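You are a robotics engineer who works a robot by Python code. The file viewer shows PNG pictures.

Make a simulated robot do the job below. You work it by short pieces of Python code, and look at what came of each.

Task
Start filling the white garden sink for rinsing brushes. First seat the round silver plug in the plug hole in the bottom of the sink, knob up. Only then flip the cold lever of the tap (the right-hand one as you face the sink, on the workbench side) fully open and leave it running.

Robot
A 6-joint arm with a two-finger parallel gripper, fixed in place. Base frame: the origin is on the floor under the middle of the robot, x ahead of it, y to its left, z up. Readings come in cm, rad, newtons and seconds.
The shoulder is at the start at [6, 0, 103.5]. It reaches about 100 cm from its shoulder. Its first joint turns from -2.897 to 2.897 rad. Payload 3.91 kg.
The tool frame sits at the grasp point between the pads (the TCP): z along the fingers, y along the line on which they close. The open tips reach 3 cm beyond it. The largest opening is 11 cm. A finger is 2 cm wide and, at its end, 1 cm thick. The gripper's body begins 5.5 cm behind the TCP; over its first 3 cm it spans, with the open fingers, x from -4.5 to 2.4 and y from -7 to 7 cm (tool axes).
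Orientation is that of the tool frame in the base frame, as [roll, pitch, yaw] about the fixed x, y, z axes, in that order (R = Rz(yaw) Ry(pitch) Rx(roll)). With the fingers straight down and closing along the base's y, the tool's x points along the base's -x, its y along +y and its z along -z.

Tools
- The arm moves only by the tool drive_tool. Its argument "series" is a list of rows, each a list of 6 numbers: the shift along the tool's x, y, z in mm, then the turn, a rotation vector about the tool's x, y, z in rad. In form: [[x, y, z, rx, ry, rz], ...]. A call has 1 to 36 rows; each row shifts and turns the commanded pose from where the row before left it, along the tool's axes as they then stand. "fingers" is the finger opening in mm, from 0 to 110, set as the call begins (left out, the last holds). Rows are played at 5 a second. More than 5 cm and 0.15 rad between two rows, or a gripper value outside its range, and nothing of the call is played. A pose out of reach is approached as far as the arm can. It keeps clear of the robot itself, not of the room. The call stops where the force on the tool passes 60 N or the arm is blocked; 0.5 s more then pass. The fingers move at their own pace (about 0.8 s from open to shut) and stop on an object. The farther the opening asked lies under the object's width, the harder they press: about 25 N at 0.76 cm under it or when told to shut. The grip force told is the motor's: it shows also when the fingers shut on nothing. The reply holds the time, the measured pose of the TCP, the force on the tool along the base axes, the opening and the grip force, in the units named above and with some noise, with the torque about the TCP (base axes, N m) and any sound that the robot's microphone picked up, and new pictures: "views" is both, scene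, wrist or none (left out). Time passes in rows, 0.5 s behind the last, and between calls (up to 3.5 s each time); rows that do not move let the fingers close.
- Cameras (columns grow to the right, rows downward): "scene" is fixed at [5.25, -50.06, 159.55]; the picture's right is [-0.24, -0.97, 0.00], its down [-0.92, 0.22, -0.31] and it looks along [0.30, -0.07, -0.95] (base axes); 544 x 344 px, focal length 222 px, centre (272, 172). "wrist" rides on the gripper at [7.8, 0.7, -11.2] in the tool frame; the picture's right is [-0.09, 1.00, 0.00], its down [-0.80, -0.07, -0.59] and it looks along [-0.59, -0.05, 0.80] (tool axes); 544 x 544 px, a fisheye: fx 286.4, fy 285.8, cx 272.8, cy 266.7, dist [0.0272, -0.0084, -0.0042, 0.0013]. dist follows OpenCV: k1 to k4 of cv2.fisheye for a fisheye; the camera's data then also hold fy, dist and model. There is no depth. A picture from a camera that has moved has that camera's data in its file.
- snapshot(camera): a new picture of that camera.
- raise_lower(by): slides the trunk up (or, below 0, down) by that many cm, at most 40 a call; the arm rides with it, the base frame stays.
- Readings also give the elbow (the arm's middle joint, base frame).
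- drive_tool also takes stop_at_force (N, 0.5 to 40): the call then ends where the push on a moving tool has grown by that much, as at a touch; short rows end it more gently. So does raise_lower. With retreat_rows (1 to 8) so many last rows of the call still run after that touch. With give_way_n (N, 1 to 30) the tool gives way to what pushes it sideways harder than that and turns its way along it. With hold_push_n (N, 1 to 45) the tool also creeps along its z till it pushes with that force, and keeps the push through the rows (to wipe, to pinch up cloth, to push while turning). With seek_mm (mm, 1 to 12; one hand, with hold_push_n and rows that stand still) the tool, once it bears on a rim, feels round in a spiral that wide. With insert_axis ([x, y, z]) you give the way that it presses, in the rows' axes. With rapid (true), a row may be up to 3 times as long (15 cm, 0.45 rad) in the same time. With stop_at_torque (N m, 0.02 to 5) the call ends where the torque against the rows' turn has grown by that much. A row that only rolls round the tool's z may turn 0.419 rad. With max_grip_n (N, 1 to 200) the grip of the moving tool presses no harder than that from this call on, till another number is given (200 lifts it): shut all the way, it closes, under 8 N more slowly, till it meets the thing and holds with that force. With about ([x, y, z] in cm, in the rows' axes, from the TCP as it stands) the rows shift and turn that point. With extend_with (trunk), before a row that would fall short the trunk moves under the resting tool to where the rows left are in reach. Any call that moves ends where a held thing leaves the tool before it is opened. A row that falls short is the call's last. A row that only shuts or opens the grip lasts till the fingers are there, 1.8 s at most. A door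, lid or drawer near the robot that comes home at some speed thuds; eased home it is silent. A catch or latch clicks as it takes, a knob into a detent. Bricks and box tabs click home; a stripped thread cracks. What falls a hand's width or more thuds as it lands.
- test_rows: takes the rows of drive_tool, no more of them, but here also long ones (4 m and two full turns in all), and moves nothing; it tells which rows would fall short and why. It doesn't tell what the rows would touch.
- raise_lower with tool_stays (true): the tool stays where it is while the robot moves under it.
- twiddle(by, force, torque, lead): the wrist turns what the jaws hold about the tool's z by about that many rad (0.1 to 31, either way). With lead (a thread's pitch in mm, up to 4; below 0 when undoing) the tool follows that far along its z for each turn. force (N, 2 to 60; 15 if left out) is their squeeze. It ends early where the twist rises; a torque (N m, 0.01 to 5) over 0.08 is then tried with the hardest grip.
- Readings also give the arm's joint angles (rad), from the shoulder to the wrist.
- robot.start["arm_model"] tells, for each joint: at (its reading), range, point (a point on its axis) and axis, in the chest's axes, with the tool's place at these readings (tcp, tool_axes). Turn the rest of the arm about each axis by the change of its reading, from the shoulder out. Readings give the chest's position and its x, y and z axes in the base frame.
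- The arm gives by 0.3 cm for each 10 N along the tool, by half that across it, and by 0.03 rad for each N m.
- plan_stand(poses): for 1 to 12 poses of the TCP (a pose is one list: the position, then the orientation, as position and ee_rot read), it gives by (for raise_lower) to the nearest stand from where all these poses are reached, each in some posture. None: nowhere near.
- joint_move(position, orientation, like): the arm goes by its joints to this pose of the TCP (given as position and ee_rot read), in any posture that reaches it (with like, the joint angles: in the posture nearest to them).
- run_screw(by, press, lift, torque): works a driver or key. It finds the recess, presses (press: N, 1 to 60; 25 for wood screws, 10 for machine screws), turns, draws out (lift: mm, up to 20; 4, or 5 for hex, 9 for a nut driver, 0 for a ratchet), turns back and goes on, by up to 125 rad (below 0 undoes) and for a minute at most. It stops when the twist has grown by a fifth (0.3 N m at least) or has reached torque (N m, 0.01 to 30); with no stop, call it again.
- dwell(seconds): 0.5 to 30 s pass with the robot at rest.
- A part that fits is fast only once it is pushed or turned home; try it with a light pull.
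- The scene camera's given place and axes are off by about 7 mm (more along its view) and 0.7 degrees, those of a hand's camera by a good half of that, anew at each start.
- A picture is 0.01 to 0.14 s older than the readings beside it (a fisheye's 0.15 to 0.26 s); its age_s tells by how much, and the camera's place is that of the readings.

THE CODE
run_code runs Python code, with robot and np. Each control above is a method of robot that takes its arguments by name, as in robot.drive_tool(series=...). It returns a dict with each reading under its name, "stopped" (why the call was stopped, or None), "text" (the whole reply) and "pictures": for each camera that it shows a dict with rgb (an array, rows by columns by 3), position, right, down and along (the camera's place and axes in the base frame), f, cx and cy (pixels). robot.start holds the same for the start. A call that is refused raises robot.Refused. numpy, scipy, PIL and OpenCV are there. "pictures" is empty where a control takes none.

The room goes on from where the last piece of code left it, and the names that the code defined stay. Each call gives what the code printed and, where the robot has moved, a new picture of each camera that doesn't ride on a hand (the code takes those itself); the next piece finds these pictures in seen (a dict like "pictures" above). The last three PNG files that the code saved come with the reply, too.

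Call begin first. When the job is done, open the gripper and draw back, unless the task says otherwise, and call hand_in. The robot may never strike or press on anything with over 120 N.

Request:
begin()

```text
The code runs in /workdir/runs/start0.
t: 0.0
position: [43.58, -18.87, 109.97]
ee_rot: [-3.141, 0.0, -3.141]
contact_force: [-0.7, -1.1, 0.1]
torque: [0.0, -0.02, 0.04]
width: 11.0
gripper_force: 0.0
joint angles: [0.307, 0.312, 0.0, 1.562, 0.0, 1.269, -0.307]
elbow: [13.92, -2.51, 145.74]
trunk travel left (down, up): [-45.0, 9.0]
chest position: [0.02, -0.03, 103.48]
chest axes: [[1.0, 0.0, -0.0006], [0.0, 1.0, 0.0005], [0.0006, -0.0005, 1.0]]
at 0 s; pictures: scene
```

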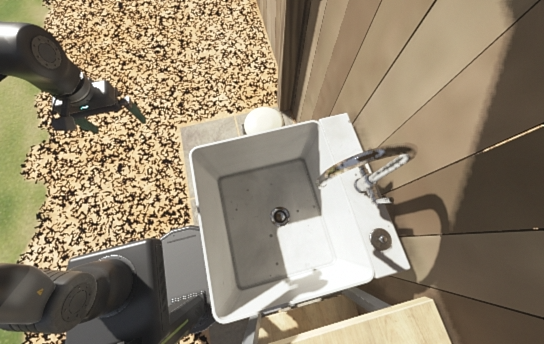

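```python
from PIL import Image
import cv2
print({k:(v if k!='pictures' else None) for k,v in robot.start.items()})
s=robot.snapshot(camera='scene'); w=robot.snapshot(camera='wrist')
print(s.keys())
for r in (s,w):
    for k,p in r['pictures'].items():
        print(k,{a:b for a,b in p.items() if a!='rgb'})
im=s['pictures']['scene']['rgb']
Image.fromarray(im).resize((1632,1032),Image.LANCZOS).save('scene.png')
Image.fromarray(w['pictures']['wrist']['rgb']).resize((1088,1088),Image.LANCZOS).save('wrist.png')
```

```text
{'stopped': None, 'text': 't: 0.0\nposition: [43.58, -18.87, 109.97]\nee_rot: [-3.141, 0.0, -3.141]\ncontact_force: [-0.7, -1.1, 0.1]\ntorque: [0.0, -0.02, 0.04]\nwidth: 11.0\ngripper_force: 0.0\njoint angles: [0.307, 0.312, 0.0, 1.562, 0.0, 1.269, -0.307]\nelbow: [13.92, -2.51, 145.74]\ntrunk travel left (down, up): [-45.0, 9.0]\nchest position: [0.02, -0.03, 103.48]\nchest axes: [[1.0, 0.0, -0.0006], [0.0, 1.0, 0.0005], [0.0006, -0.0005, 1.0]]', 't': 0.0, 'position': [43.58, -18.87, 109.97], 'ee_rot': [-3.141, 0.0, -3.141], 'contact_force': [-0.7, -1.1, 0.1], 'torque': [0.0, -0.02, 0.04], 'width': 11.0, 'gripper_force': 0.0, 'joint angles': [0.307, 0.312, 0.0, 1.562, 0.0, 1.269, -0.307], 'elbow': [13.92, -2.51, 145.74], 'trunk travel left (down, up)': [-45.0, 9.0], 'chest position': [0.02, -0.03, 103.48], 'chest axes': [[1.0, 0.0, -0.0006], [0.0, 1.0, 0.0005], [0.0006, -0.0005, 1.0]], 'pictures': None, 'arm_model': {'at': [0.30735, 0.31172, 0.0, 1.56155, 0.0, 1.26833, -0.30735], 'range': [[-2.86234, 2.86234], [-1.46608, 2.05949], [0.0, 0.0], [0.03491, 2.6529], [-2.86234, 2.86234], [-2.00713, 2.00713], [-3.00197, 3.00197]], 'point': [[5.95, 0.04, -17.98], [5.94, 0.05, 0.02], [9.7, -1.14, 12.3], [13.95, -2.48, 42.48], [23.02, -5.36, 34.28], [43.32, -18.64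, 27.01], [43.33, -18.65, 20.01]], 'axis': [[0.0006, -0.0005, -1.0], [0.3026, 0.9531, -0.0003], [0.0, 0.0, 0.0], [0.3026, 0.9531, -0.0003], [0.91, -0.289, -0.2973], [0.3026, 0.9531, -0.0003], [0.0005, -0.0005, -1.0]], 'slides': [False, False, False, False, False, False, False], 'tcp': [43.33, -18.65, 6.51], 'tool_axes': [[-1.0, 0.0, -0.0005], [0.0, 1.0, -0.0005], [0.0005, -0.0005, -1.0]]}}
dict_keys(['stopped', 'text', 'taken', 'pictures'])
scene {'position': array([  5.25, -50.06, 159.55]), 'right': array([-0.2354, -0.9719,  0.    ]), 'down': array([-0.9233,  0.2236, -0.3124]), 'along': array([ 0.3036, -0.0735, -0.95  ]), 'f': 222.3, 'cx': 272.0, 'cy': 172.0, 'age_s': 0.071}
wrist {'position': array([ 35.55, -18.04, 121.  ]), 'right': array([0.0874, 0.9962, 0.001 ]), 'down': array([ 0.8022, -0.0709,  0.5929]), 'along': array([ 0.5907, -0.0511, -0.8053]), 'f': 286.4, 'cx': 272.8, 'cy': 266.7, 'fy': 285.8, 'dist': array([ 0.0272, -0.0084, -0.0042,  0.0013]), 'model': 'fisheye', 'age_s': 0.189}
at 0 s; pictures: scene.png, wrist.png
```

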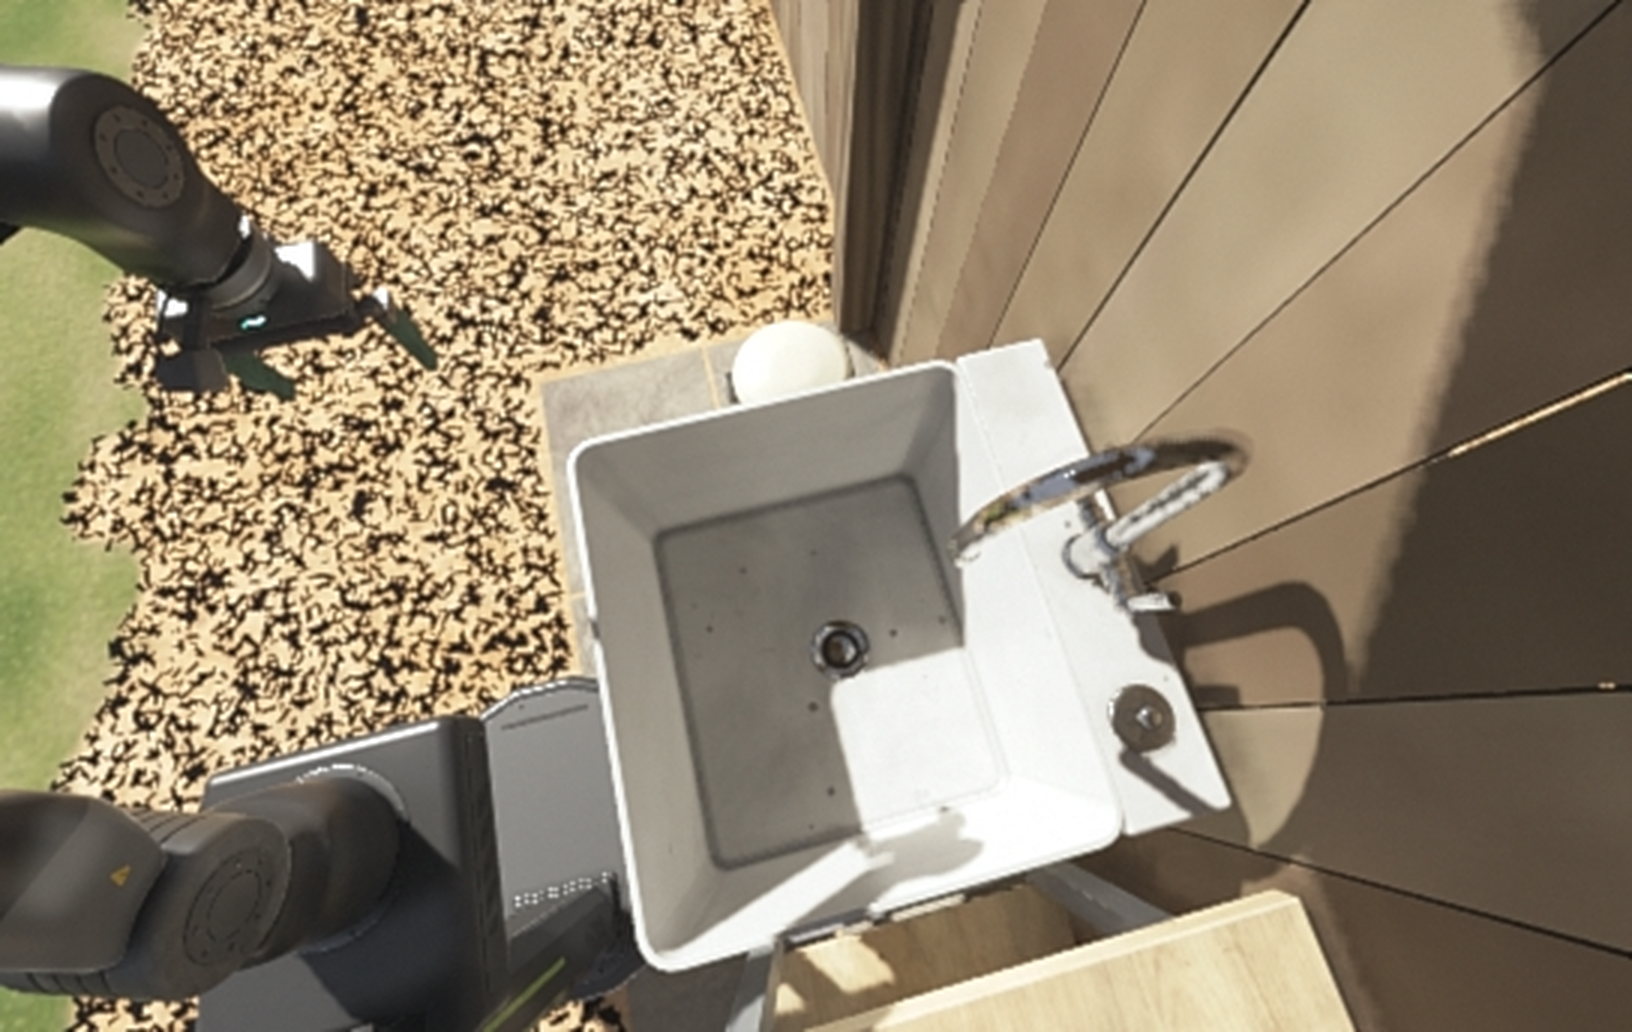

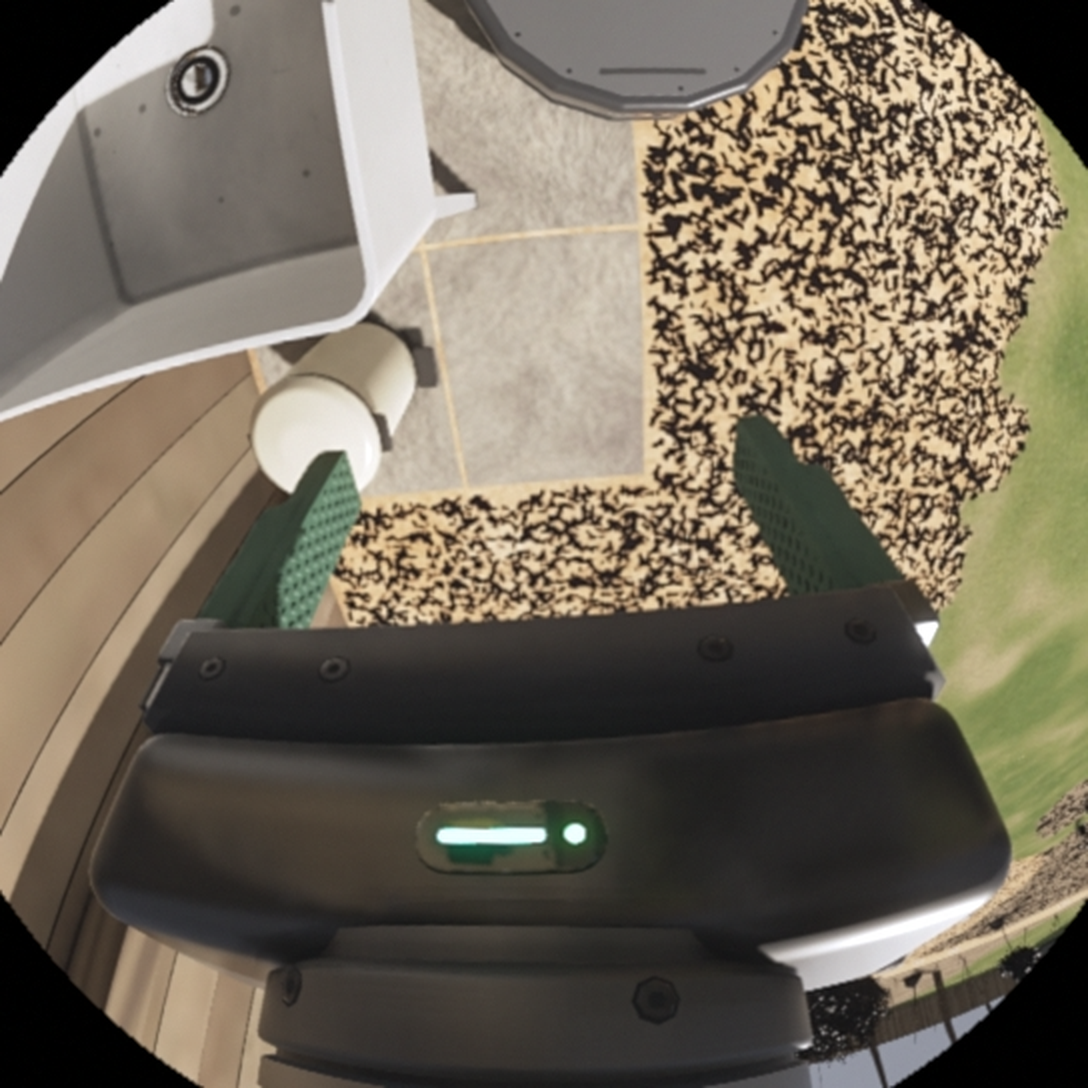

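```python
from scipy.spatial.transform import Rotation as Rot
np.set_printoptions(precision=3,suppress=True)
def ray(p,u,v):
    if p.get('model')=='fisheye':
        K=np.array([[p['f'],0,p['cx']],[0,p['fy'],p['cy']],[0,0,1.]])
        xd=(u-p['cx'])/p['f']; yd=(v-p['cy'])/p['fy']; td=np.hypot(xd,yd); t=td; k=p['dist']
        for _ in range(30):
            t=t-(t*(1+k[0]*t**2+k[1]*t**4+k[2]*t**6+k[3]*t**8)-td)/(1+3*k[0]*t**2+5*k[1]*t**4+7*k[2]*t**6+9*k[3]*t**8)
        c=np.array([np.sin(t)*xd/max(td,1e-9),np.sin(t)*yd/max(td,1e-9),np.cos(t)])
    else:
        c=np.array([(u-p['cx'])/p['f'],(v-p['cy'])/p['f'],1.])
    d=c[0]*np.array(p['right'])+c[1]*np.array(p['down'])+c[2]*np.array(p['along'])
    return np.array(p['position'],float),d/np.linalg.norm(d)
def proj(p,X):
    d=np.array(X,float)-p['position']; c=np.array([d@p['right'],d@p['down'],d@p['along']])
    if p.get('model')=='fisheye':
        r=np.hypot(c[0],c[1]); t=np.arctan2(r,c[2]); k=p['dist']
        td=t*(1+k[0]*t**2+k[1]*t**4+k[2]*t**6+k[3]*t**8)
        return np.array([p['cx']+p['f']*td*c[0]/r,p['cy']+p['fy']*td*c[1]/r])
    return np.array([p['cx']+p['f']*c[0]/c[2],p['cy']+p['f']*c[1]/c[2]])
def tri(obs):
    A=np.zeros((3,3));b=np.zeros(3);rs=[ray(*o) for o in obs]
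    for o,d in rs:
        M=np.eye(3)-np.outer(d,d);A+=M;b+=M@o
    X=np.linalg.solve(A,b)
    return X,[float(np.round(np.linalg.norm(np.cross(X-o,d)),2)) for o,d in rs]
def onz(p,u,v,z):
    o,d=ray(p,u,v);return o+d*(z-o[2])/d[2]
S0=s['pictures']['scene'];W0=w['pictures']['wrist']
print('drain',tri([(S0,279.7,216.3),(W0,98.7,40)]))
print('rim corner',tri([(S0,575/3,450/3),(W0,365/2,315/2)]))
print('floor corner',tri([(S0,655/3,535/3),(W0,128/2,300/2)]), tri([(S0,915/3,478/3),(W0,128/2,300/2)]))
for n,(u,v) in dict(rimFL=(575,450),rimFR=(650,965),ledgeBL=(1040,342),ledgeBR=(1230,805),rimBR=(1120,835),rimBL=(955,362),plug=(1142,718),tapbase=(1085,555)).items():
    print(n,[onz(S0,u/3,v/3,z) for z in (85,90)])
Image.fromarray(im[110:290,300:440]).resize((980,1260),Image.BICUBIC).save('crop.png')
```

```text
drain (array([ 16.451, -56.295,  55.403]), [0.33, 0.33])
rim corner (array([ 43.07 , -29.83 ,  86.929]), [0.11, 0.11])
floor corner (array([ 33.181, -39.406,  93.232]), [4.7, 4.7]) (array([ 41.191, -75.994,  53.472]), [0.63, 0.63])
rimFL [array([ 44.188, -29.328,  85.   ]), array([ 41.576, -30.719,  90.   ])]
rimFR [array([-11.418, -29.567,  85.   ]), array([-10.3  , -30.942,  90.   ])]
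ledgeBL [array([ 45.202, -89.398,  85.   ]), array([ 42.522, -86.76 ,  90.   ])]
ledgeBR [array([-11.416, -89.894,  85.   ]), array([-10.298, -87.222,  90.   ])]
rimBR [array([-11.387, -77.832,  85.   ]), array([-10.271, -75.97 ,  90.   ])]
rimBL [array([ 44.972, -77.889,  85.   ]), array([ 42.308, -76.023,  90.   ])]
plug [array([ -1.254, -84.377,  85.   ]), array([ -0.817, -82.076,  90.   ])]
tapbase [array([ 17.157, -84.895,  85.   ]), array([ 16.359, -82.559,  90.   ])]
at 0 s; pictures: crop.png
```

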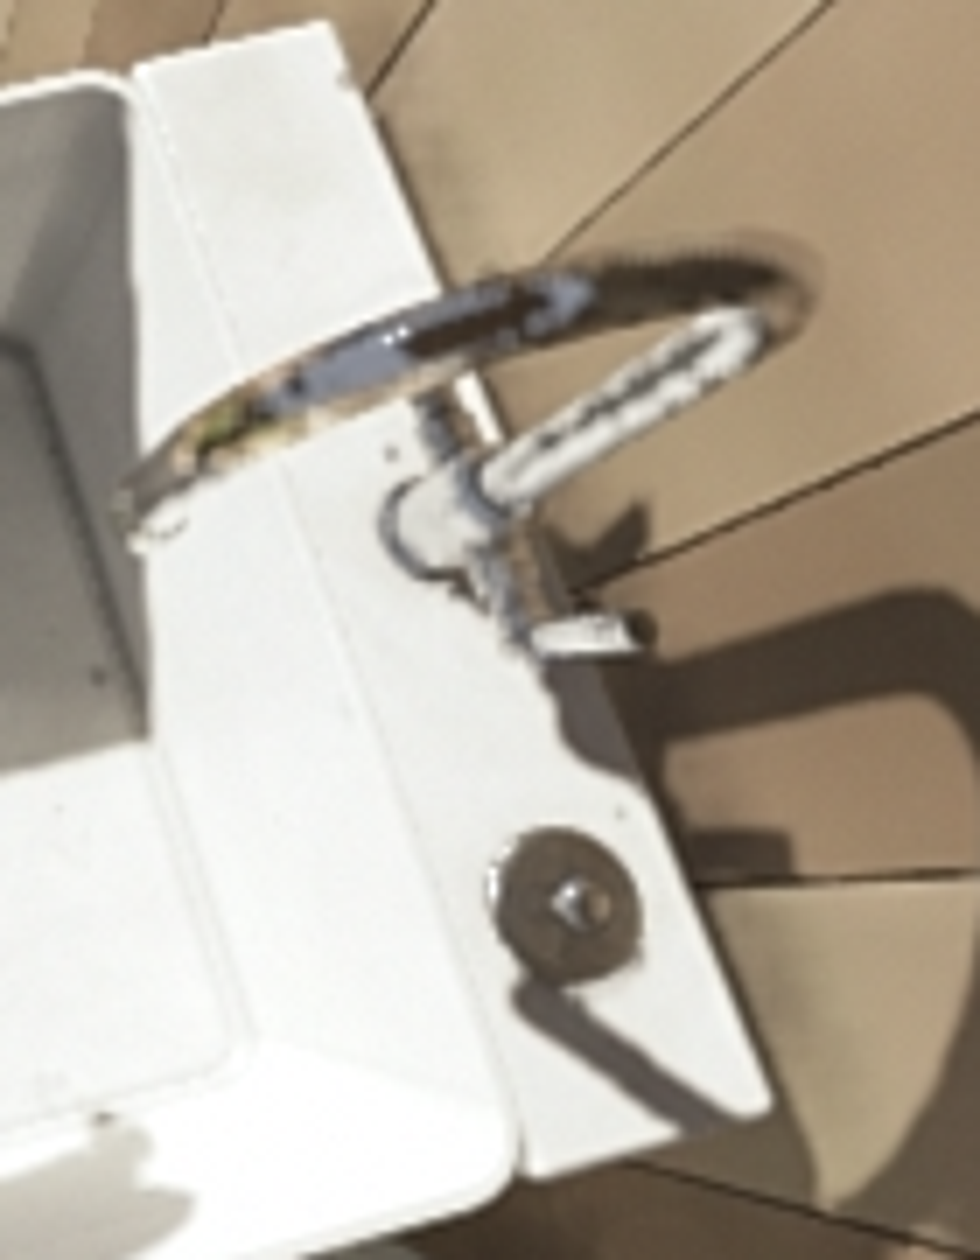

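```python
def onx(p,u,v,x):
    o,d=ray(p,u,v);return o+d*(x-o[0])/d[0]
for uv in [(960,555),(1050,490),(1150,455),(1245,450),(1120,535)]:
    print(uv,onx(S0,uv[0]/3,uv[1]/3,16.7))
last=dict(robot.start)
def pose(r=None):
    r=r or last
    return np.array(r['position'],float),Rot.from_euler('xyz',r['ee_rot']).as_matrix()
def mkrows(p0,R0,p1,R1,step=3.0,rstep=0.1,n=None):
    rv=Rot.from_matrix(R0.T@R1).as_rotvec()
    if n is None: n=max(1,int(np.ceil(max(np.linalg.norm(p1-p0)/step,np.linalg.norm(rv)/rstep))))
    rows=[];R=R0.copy()
    for i in range(n):
        d=R.T@(p1-p0)/n*10
        rows.append([float(x) for x in list(d)+list(rv/n)])
        R=R@Rot.from_rotvec(rv/n).as_matrix()
    return rows
def brief(r):
    print('pos',r['position'],'rot',r['ee_rot'],'F',r['contact_force'],'T',r.get('torque'),'w',r['width'],'gf',r['gripper_force'],'stop',r['stopped'])
    print('  j',r['joint angles'],'elbow',r['elbow'],'chest',r['chest position'])
    known=('t:','position','ee_rot','contact_force','torque','width','gripper_force','joint angles','elbow','trunk travel','chest')
    for l in r['text'].split('\n'):
        if not l.startswith(known): print('  >',l)
def drive(rows,**kw):
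    global last
    r=robot.drive_tool(series=rows,**kw); last=r; brief(r); return r
def goto(p1,R1=None,step=3.0,rstep=0.1,test=False,**kw):
    p0,R0=pose()
    if R1 is None: R1=R0
    rows=mkrows(p0,R0,np.array(p1,float),R1,step,rstep)
    if test:
        t=robot.test_rows(series=rows[:36]); print(t['text']); return t
    while rows:
        r=drive(rows[:36],**kw); rows=rows[36:]
        if r['stopped']: break
    return r
def Rtool(yaw=0,tilt=0):
    # yaw 0: fingers down, closing along base x, camera on +y side; tilt>0 : fingers lean toward -y
    R=np.array([[0,1,0],[1,0,0],[0,0,-1.]])
    return Rot.from_euler('z',yaw,degrees=True).as_matrix()@Rot.from_euler('x',-tilt,degrees=True).as_matrix()@R
print(Rtool(0,30))
goto([18,-42,112],Rtool(),test=True)
```

```text
(960, 555) [ 16.7   -65.629 103.776]
(1050, 490) [ 16.7   -68.916 117.768]
(1150, 455) [ 16.7   -74.672 120.498]
(1245, 450) [ 16.7   -83.949 116.341]
(1120, 535) [ 16.7   -84.423  94.962]
[[ 0.     1.     0.   ]
 [ 0.866  0.    -0.5  ]
 [-0.5    0.    -0.866]]
every row is in reach
at 0 s; pictures: scene
```

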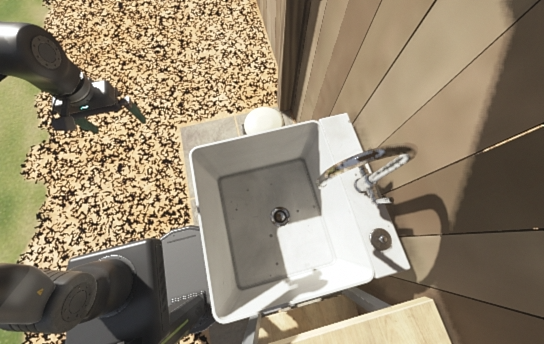

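```python
def snap(name=None,scale=2,crop=None):
    p=robot.snapshot(camera='wrist')['pictures']['wrist']
    if name: save(p,name,scale,crop)
    return p
def save(p,name,scale=2,crop=None):
    a=p['rgb']
    if crop is not None:
        u0,v0,u1,v1=[int(c) for c in crop]; a=a[max(v0,0):v1,max(u0,0):u1]
    Image.fromarray(a).resize((int(a.shape[1]*scale),int(a.shape[0]*scale)),Image.BICUBIC).save(name)
goto([18,-42,112],Rtool())
robot.dwell(seconds=0.5)
W1=snap('w1.png')
goto([8,-50,112],Rtool(0,30))
robot.dwell(seconds=0.5)
W2=snap('w2.png')
```

```text
pos [17.74, -42.03, 112.27] rot [-3.141, 0.004, 1.571] F [-0.2, 0.4, -0.5] T [-0.01, 0.01, 0.0] w 11.0 gf 0.1 stop None
  j [1.143, 0.325, 0.0, 1.473, -0.002, 1.34, 0.426] elbow [9.77, -8.1, 146.0] chest [0.03, -0.13, 103.51]
  > joints allow a turn about the tool's z of: [2.443, -3.316]
pos [7.98, -49.59, 111.87] rot [3.138, 0.521, 1.567] F [0.8, -0.6, 0.1] T [0.0, -0.04, 0.01] w 11.0 gf 0.0 stop None
  j [1.353, 0.271, 0.0, 1.67, -0.168, 0.696, 0.321] elbow [7.25, -6.39, 146.23] chest [0.0, -0.13, 103.51]
  > joints allow a turn about the tool's z of: [2.618, -3.316]
at 7 s; pictures: scene, w1.png, w2.png
```

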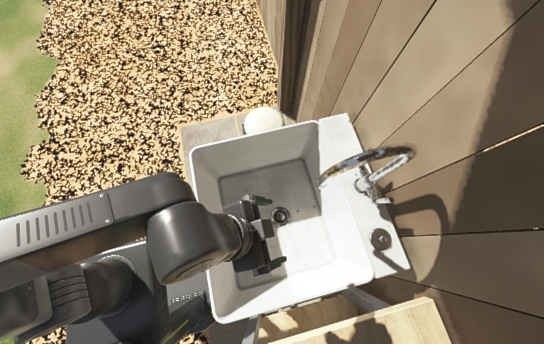

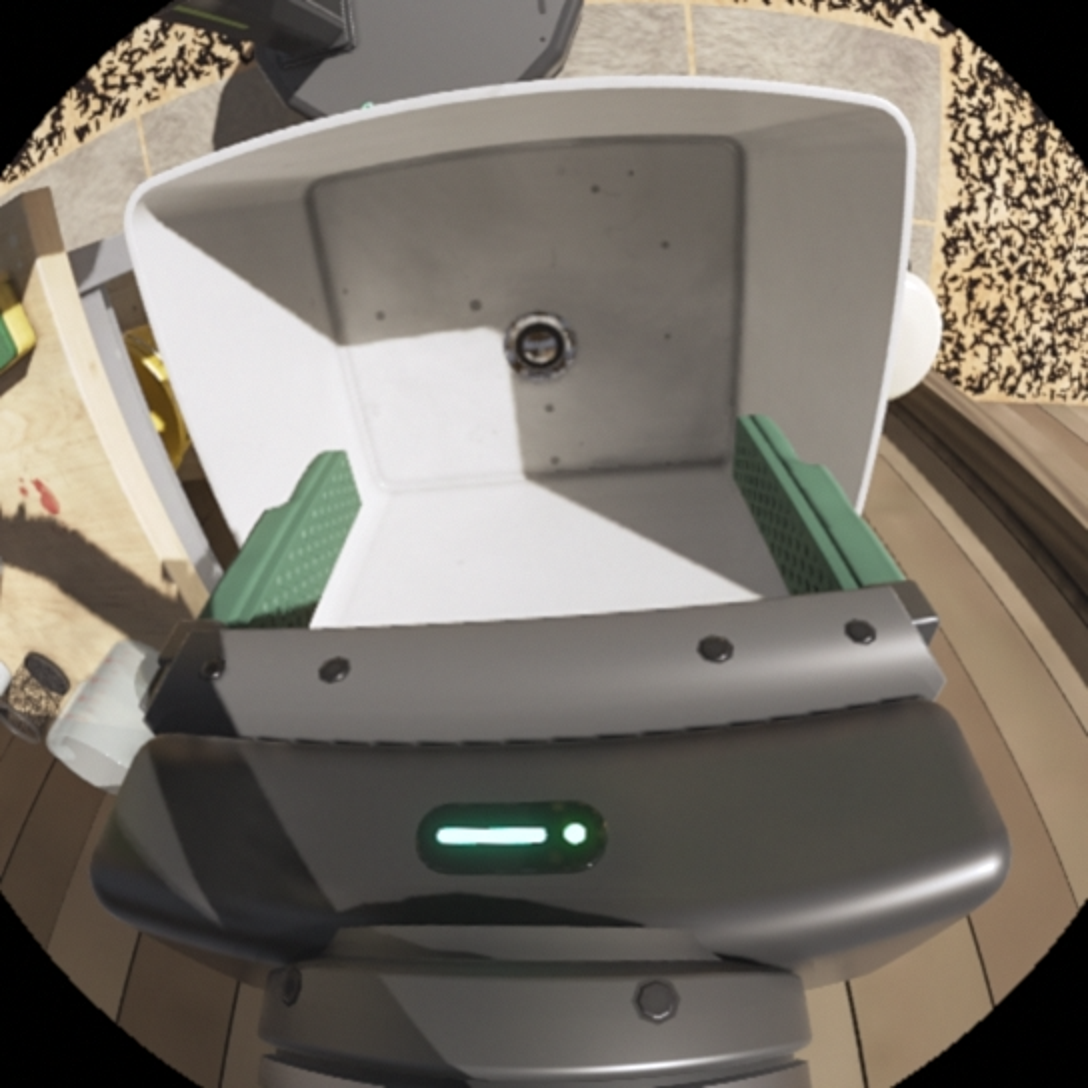

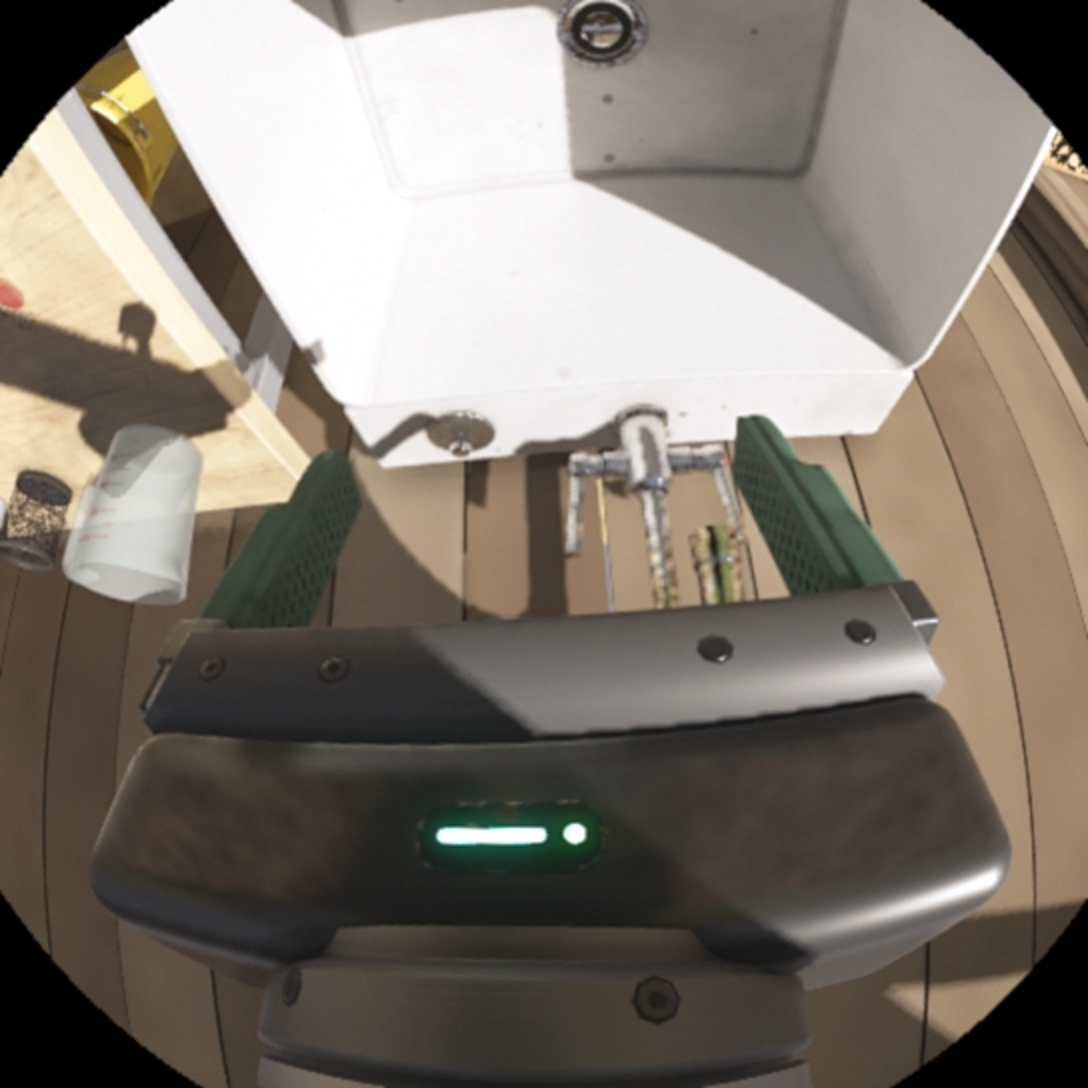

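```python
print('drain',tri([(S0,279.7,216.3),(W0,98.7,40),(W1,270,172.5),(W2,301.5,15)]))
print('knob top',tri([(S0,300+592/7,110+908/7),(W2,461/2,449/2)]))
print('plug c',tri([(S0,300+566/7,110+906/7),(W2,461/2,431/2)]))
print('lever tip',tri([(S0,300+640/7,110+632/7),(W2,572/2,553/2)]))
print('lever hub',tri([(S0,300+530/7,110+635/7),(W2,578/2,463/2)]))
goto([0,-66,103],Rtool(0,25))
robot.dwell(seconds=0.5)
W3=snap('w3.png')
```

```text
drain (array([ 16.158, -56.245,  54.986]), [0.66, 0.09, 0.38, 0.3])
knob top (array([ -1.755, -84.685,  86.682]), [0.26, 0.26])
plug c (array([ -1.674, -84.496,  84.65 ]), [0.36, 0.36])
lever tip (array([  8.595, -85.007,  98.512]), [0.33, 0.33])
lever hub (array([ 10.006, -85.51 ,  88.958]), [0.55, 0.55])
pos [0.18, -66.26, 102.79] rot [-3.141, 0.43, 1.574] F [0.8, 0.0, 0.5] T [0.02, -0.01, 0.0] w 11.0 gf 0.0 stop None
  j [1.559, 0.737, 0.0, 1.187, -0.007, 0.784, 0.014] elbow [6.07, -25.42, 138.32] chest [-0.15, -0.16, 103.48]
  > joints allow a turn about the tool's z of: [2.967, -2.967]
at 9 s; pictures: scene, w3.png
```

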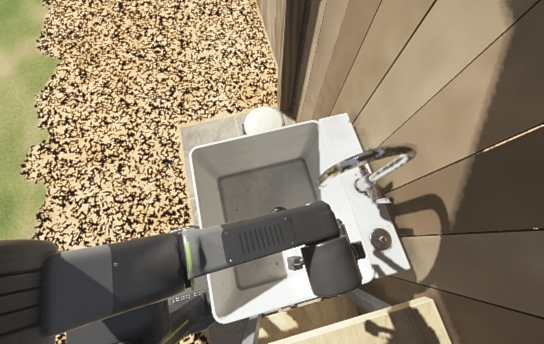

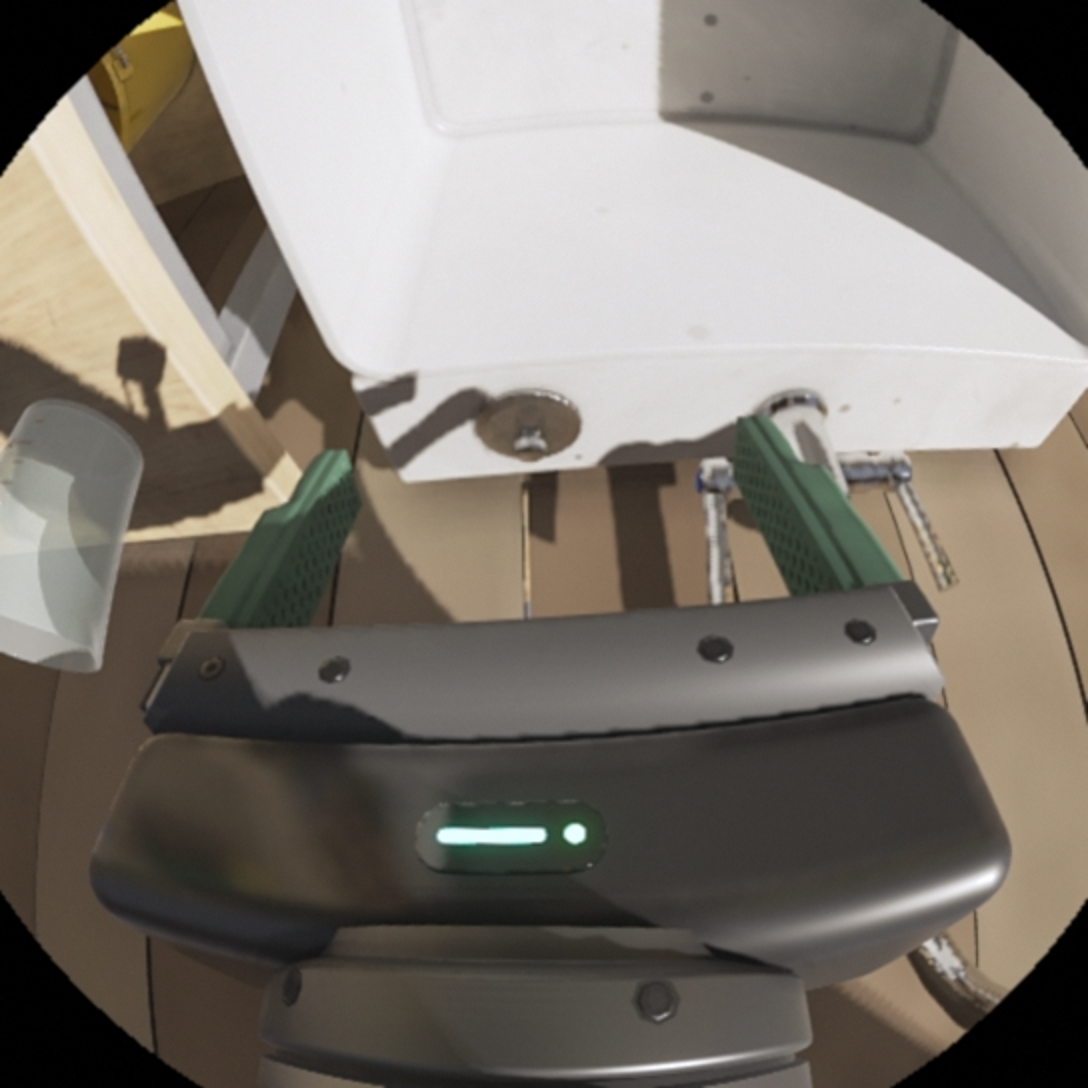

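```python
save(W3,'c3.png',8,(215,170,315,250))
goto([-2,-75,93],Rtool(0,45),fingers=80)
robot.dwell(seconds=0.5)
W4=snap('w4.png')
c=proj(W4,[-1.7,-84.5,85.5]);print(c)
save(W4,'c4.png',8,(c[0]-60,c[1]-50,c[0]+60,c[1]+50))
```

```text
pos [-2.21, -74.86, 93.03] rot [-3.139, 0.789, 1.574] F [-0.1, 0.8, -0.4] T [-0.03, 0.01, 0.0] w 8.01 gf 0.0 stop None
  j [1.599, 0.981, 0.0, 1.155, 0.089, 0.215, -0.11] elbow [4.9, -32.76, 131.6] chest [-0.16, -0.18, 103.48]
  > joints allow a turn about the tool's z of: [3.142, -2.967]
[281.785 194.128]
at 11 s; pictures: scene, c3.png, w4.png, c4.png
```

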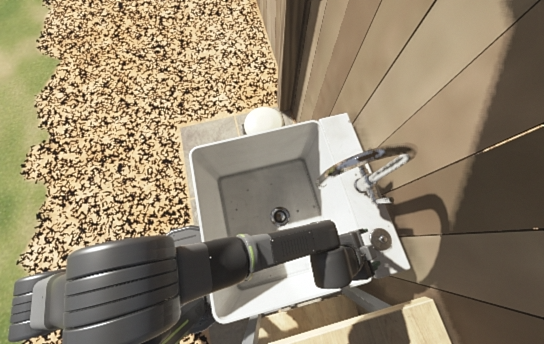

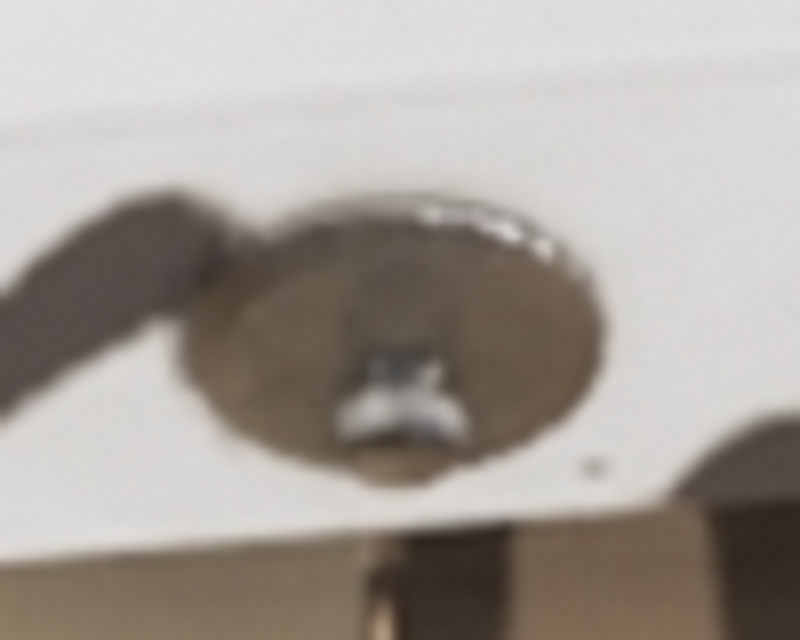

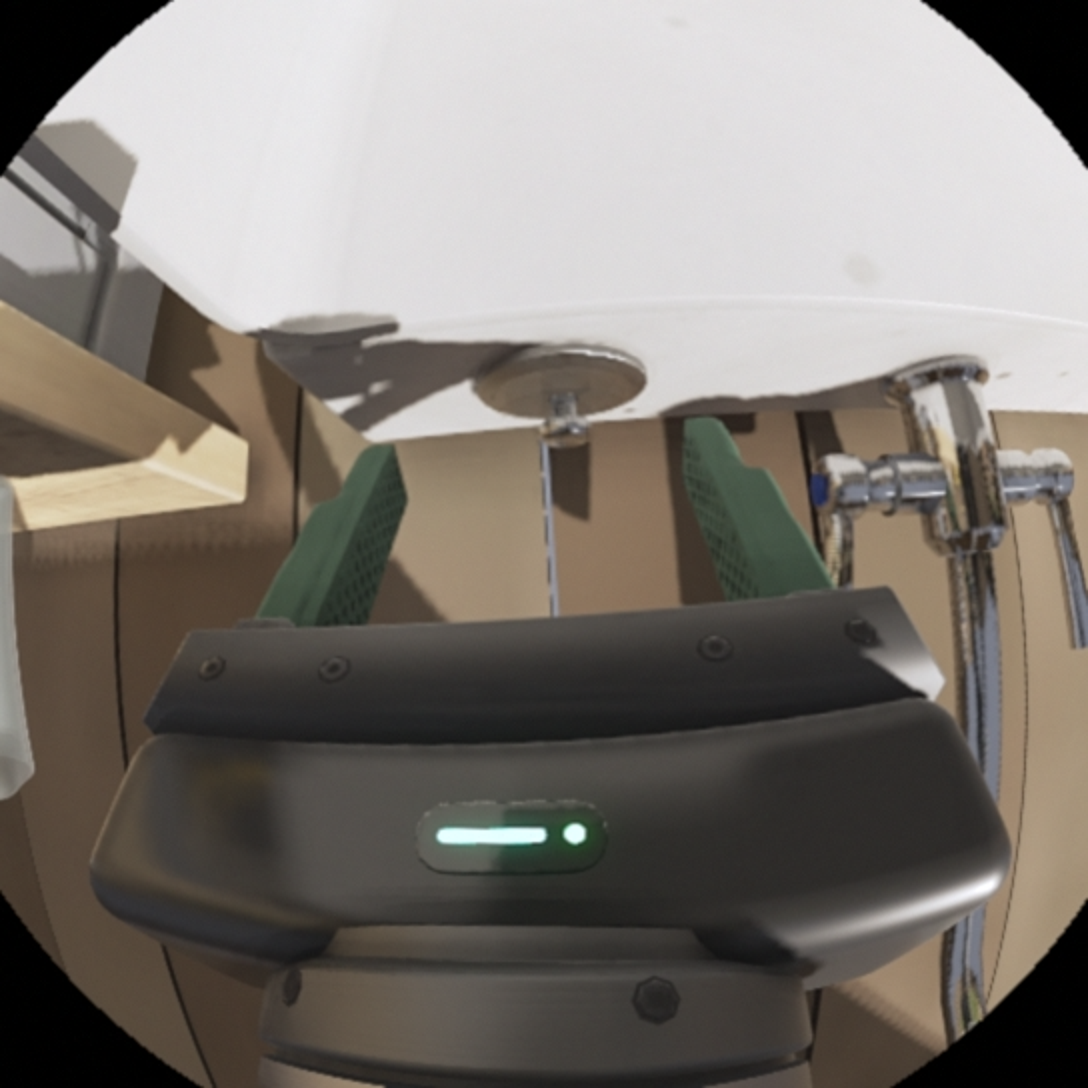

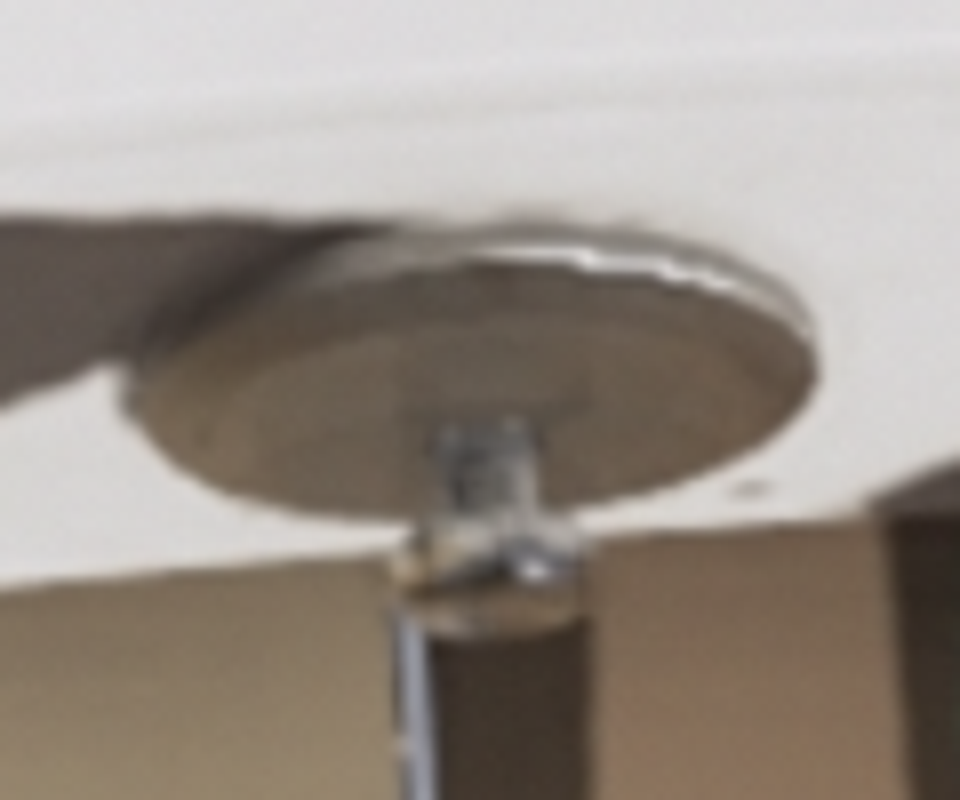

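```python
c4=lambda x,y:(221+x/8-0.5,144+y/8-0.5)
c3=lambda x,y:(215+x/8-0.5,170+y/8-0.5)
print('knob top',tri([(W3,*c3(402,460)),(W4,*c4(492,612)),(W2,230,224)]))
print('knob top+S',tri([(W3,*c3(402,460)),(W4,*c4(492,612)),(W2,230,224),(S0,300+592/7-.5,110+908/7-.5)]))
print('disc c',tri([(W3,*c3(394,345)),(W4,*c4(472,392)),(W2,230,215.5)]))
print('spot ledge',tri([(W3,*c3(594,467)),(W4,*c4(750,489))]), tri([(W3,*c3(594,467)),(W4,*c4(750,489)),(S0,300+622/7-.5,110+812/7-.5)]))
print('ledge corner',tri([(W3,405/2,481/2),(W4,368/2,442/2),(W2,382/2,467/2),(S0,300+772/7,110+1112/7)]))
print('cold hub cap',tri([(W3,700/2,480/2),(W4,820/2,490/2)]))
print('hot lever tip',tri([(W3,950/2,585/2),(W4,1080/2,648/2)]))
print('bench corner',tri([(W4,246/2,500/2),(S0,1297/3,895/3)]))
for uv in [(1060,365),(1130,445),(1150,585),(1205,710)]:
    print(uv,[onz(S0,uv[0]/3,uv[1]/3,z) for z in (84,)])
# wall seam: direction planes
for p,uvs in ((W4,[(545/2,450/2),(555/2,610/2)]),(W3,[(526/2,490/2),(528/2,610/2)]),(W2,[(466/2,480/2),(465/2,600/2)]),(S0,[(1205/3,710/3),(1620/3,686/3)])):
    for uv in uvs:
        o,d=ray(p,*uv); print([ (o+d*(y-o[1])/d[1]) for y in (-90,-92,-94)])
```

```text
knob top (array([ -1.635, -82.406,  88.383]), [0.24, 0.24, 0.33])
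knob top+S (array([ -1.647, -83.938,  87.598]), [0.09, 0.46, 0.56, 0.49])
disc c (array([ -1.728, -82.696,  86.007]), [0.14, 0.16, 0.15])
spot ledge (array([  1.384, -86.976,  85.718]), [0.11, 0.11]) (array([  1.727, -88.457,  84.94 ]), [0.36, 0.36, 0.48])
ledge corner (array([-11.959, -89.535,  85.077]), [0.25, 0.5, 0.29, 0.52])
cold hub cap (array([  8.634, -83.293,  90.882]), [0.13, 0.13])
hot lever tip (array([ 23.322, -83.215,  99.429]), [0.2, 0.2])
bench corner (array([-20.214, -91.005,  87.61 ]), [0.64, 0.64])
(1060, 365) [array([ 41.899, -91.279,  84.   ])]
(1130, 445) [array([ 29.237, -95.791,  84.   ])]
(1150, 585) [array([ 12.186, -91.369,  84.   ])]
(1205, 710) [array([ -2.175, -91.821,  84.   ])]
[array([ -2.906, -90.   ,  86.566]), array([ -2.992, -92.   ,  85.962]), array([ -3.078, -94.   ,  85.358])]
[array([ -2.919, -90.   ,  94.817]), array([ -3.006, -92.   ,  94.792]), array([ -3.093, -94.   ,  94.766])]
[array([ -2.49 , -90.   ,  86.254]), array([ -2.682, -92.   ,  84.938]), array([ -2.875, -94.   ,  83.622])]
[array([ -2.548, -90.   ,  95.796]), array([ -2.745, -92.   ,  95.016]), array([ -2.941, -94.   ,  94.237])]
[array([ -2.586, -90.   ,  87.204]), array([ -3.018, -92.   ,  86.055]), array([ -3.451, -94.   ,  84.907])]
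[array([ -2.542, -90.   , 100.66 ]), array([ -2.972, -92.   , 100.022]), array([ -3.403, -94.   ,  99.384])]
[array([ -1.851, -90.   ,  87.295]), array([ -2.207, -92.   ,  83.677]), array([ -2.562, -94.   ,  80.059])]
[array([ -1.996, -90.   , 124.94 ]), array([ -2.358, -92.   , 123.207]), array([ -2.721, -94.   , 121.474])]
at 11 s; pictures: none, as the robot has not moved
```

```python
p4,R4=pose()
def toolray(p,pp,RR,u,v):
    o,d=ray(p,u,v); return RR.T@(o-pp),RR.T@d
for uv in [(92,880),(1010,870),(145,720),(945,680),(150,740),(940,700),(262,1030),(808,1040)]:
    o,d=toolray(W4,p4,R4,uv[0]/2,uv[1]/2); print(uv,[o+d*(x-o[0])/d[0] for x in (2.4,3.0,)])
print(o)
for uv in [(392,445),(407,495),(686,420),(684,470)]:
    o,d=toolray(W4,p4,R4,uv[0]/2,uv[1]/2); print(uv,[o+d*(z-o[2])/d[2] for z in (3.0,)])
P={}
P['W4']=(p4,R4)
goto([-7,-76,97],Rtool(25,20),fingers=60)
last=robot.dwell(seconds=0.7);P['W5']=pose()
W5=snap('w5.png')
goto([1,-74,99],Rtool(-25,15))
last=robot.dwell(seconds=0.7);P['W6']=pose()
W6=snap('w6.png')
```

```text
(92, 880) [array([ 2.4  , -5.345, -9.811]), array([ 3.   , -4.703, -9.942])]
(1010, 870) [array([ 2.4  ,  4.839, -9.937]), array([  3.   ,   4.37 , -10.054])]
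(145, 720) [array([ 2.4  , -5.642, -7.301]), array([ 3.   , -4.967, -7.706])]
(945, 680) [array([ 2.4  ,  5.163, -7.299]), array([ 3.   ,  4.659, -7.703])]
(150, 740) [array([ 2.4  , -5.36 , -7.628]), array([ 3.   , -4.716, -7.997])]
(940, 700) [array([ 2.4  ,  4.932, -7.582]), array([ 3.   ,  4.453, -7.956])]
(262, 1030) [array([  2.4  ,  -2.561, -10.911]), array([  3.   ,  -2.223, -10.922])]
(808, 1040) [array([  2.4  ,   2.264, -10.967]), array([  3.   ,   2.076, -10.972])]
[  7.9     0.544 -11.01 ]
(392, 445) [array([ 1.056, -4.372,  3.   ])]
(407, 495) [array([-0.631, -4.307,  3.   ])]
(686, 420) [array([1.09 , 3.794, 3.   ])]
(684, 470) [array([-0.501,  3.796,  3.   ])]
pos [-6.98, -75.95, 97.12] rot [3.141, 0.349, 2.009] F [0.3, -0.2, -0.2] T [0.01, -0.03, 0.0] w 5.98 gf 0.2 stop None
  j [1.707, 1.098, 0.0, 0.602, 0.204, 1.15, -0.632] elbow [1.18, -35.5, 127.28] chest [-0.19, -0.21, 103.48]
  > joints allow a turn about the tool's z of: [3.491, -2.269]
pos [1.04, -74.26, 98.97] rot [3.14, 0.263, 1.125] F [-0.1, -0.9, -1.5] T [-0.01, -0.02, -0.02] w 5.98 gf 0.0 stop None
  j [1.517, 1.03, 0.0, 0.737, -0.136, 1.143, 0.541] elbow [7.85, -34.29, 130.13] chest [-0.14, -0.2, 103.48]
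  > joints allow a turn about the tool's z of: [2.443, -3.491]
at 17 s; pictures: scene, w5.png, w6.png
```

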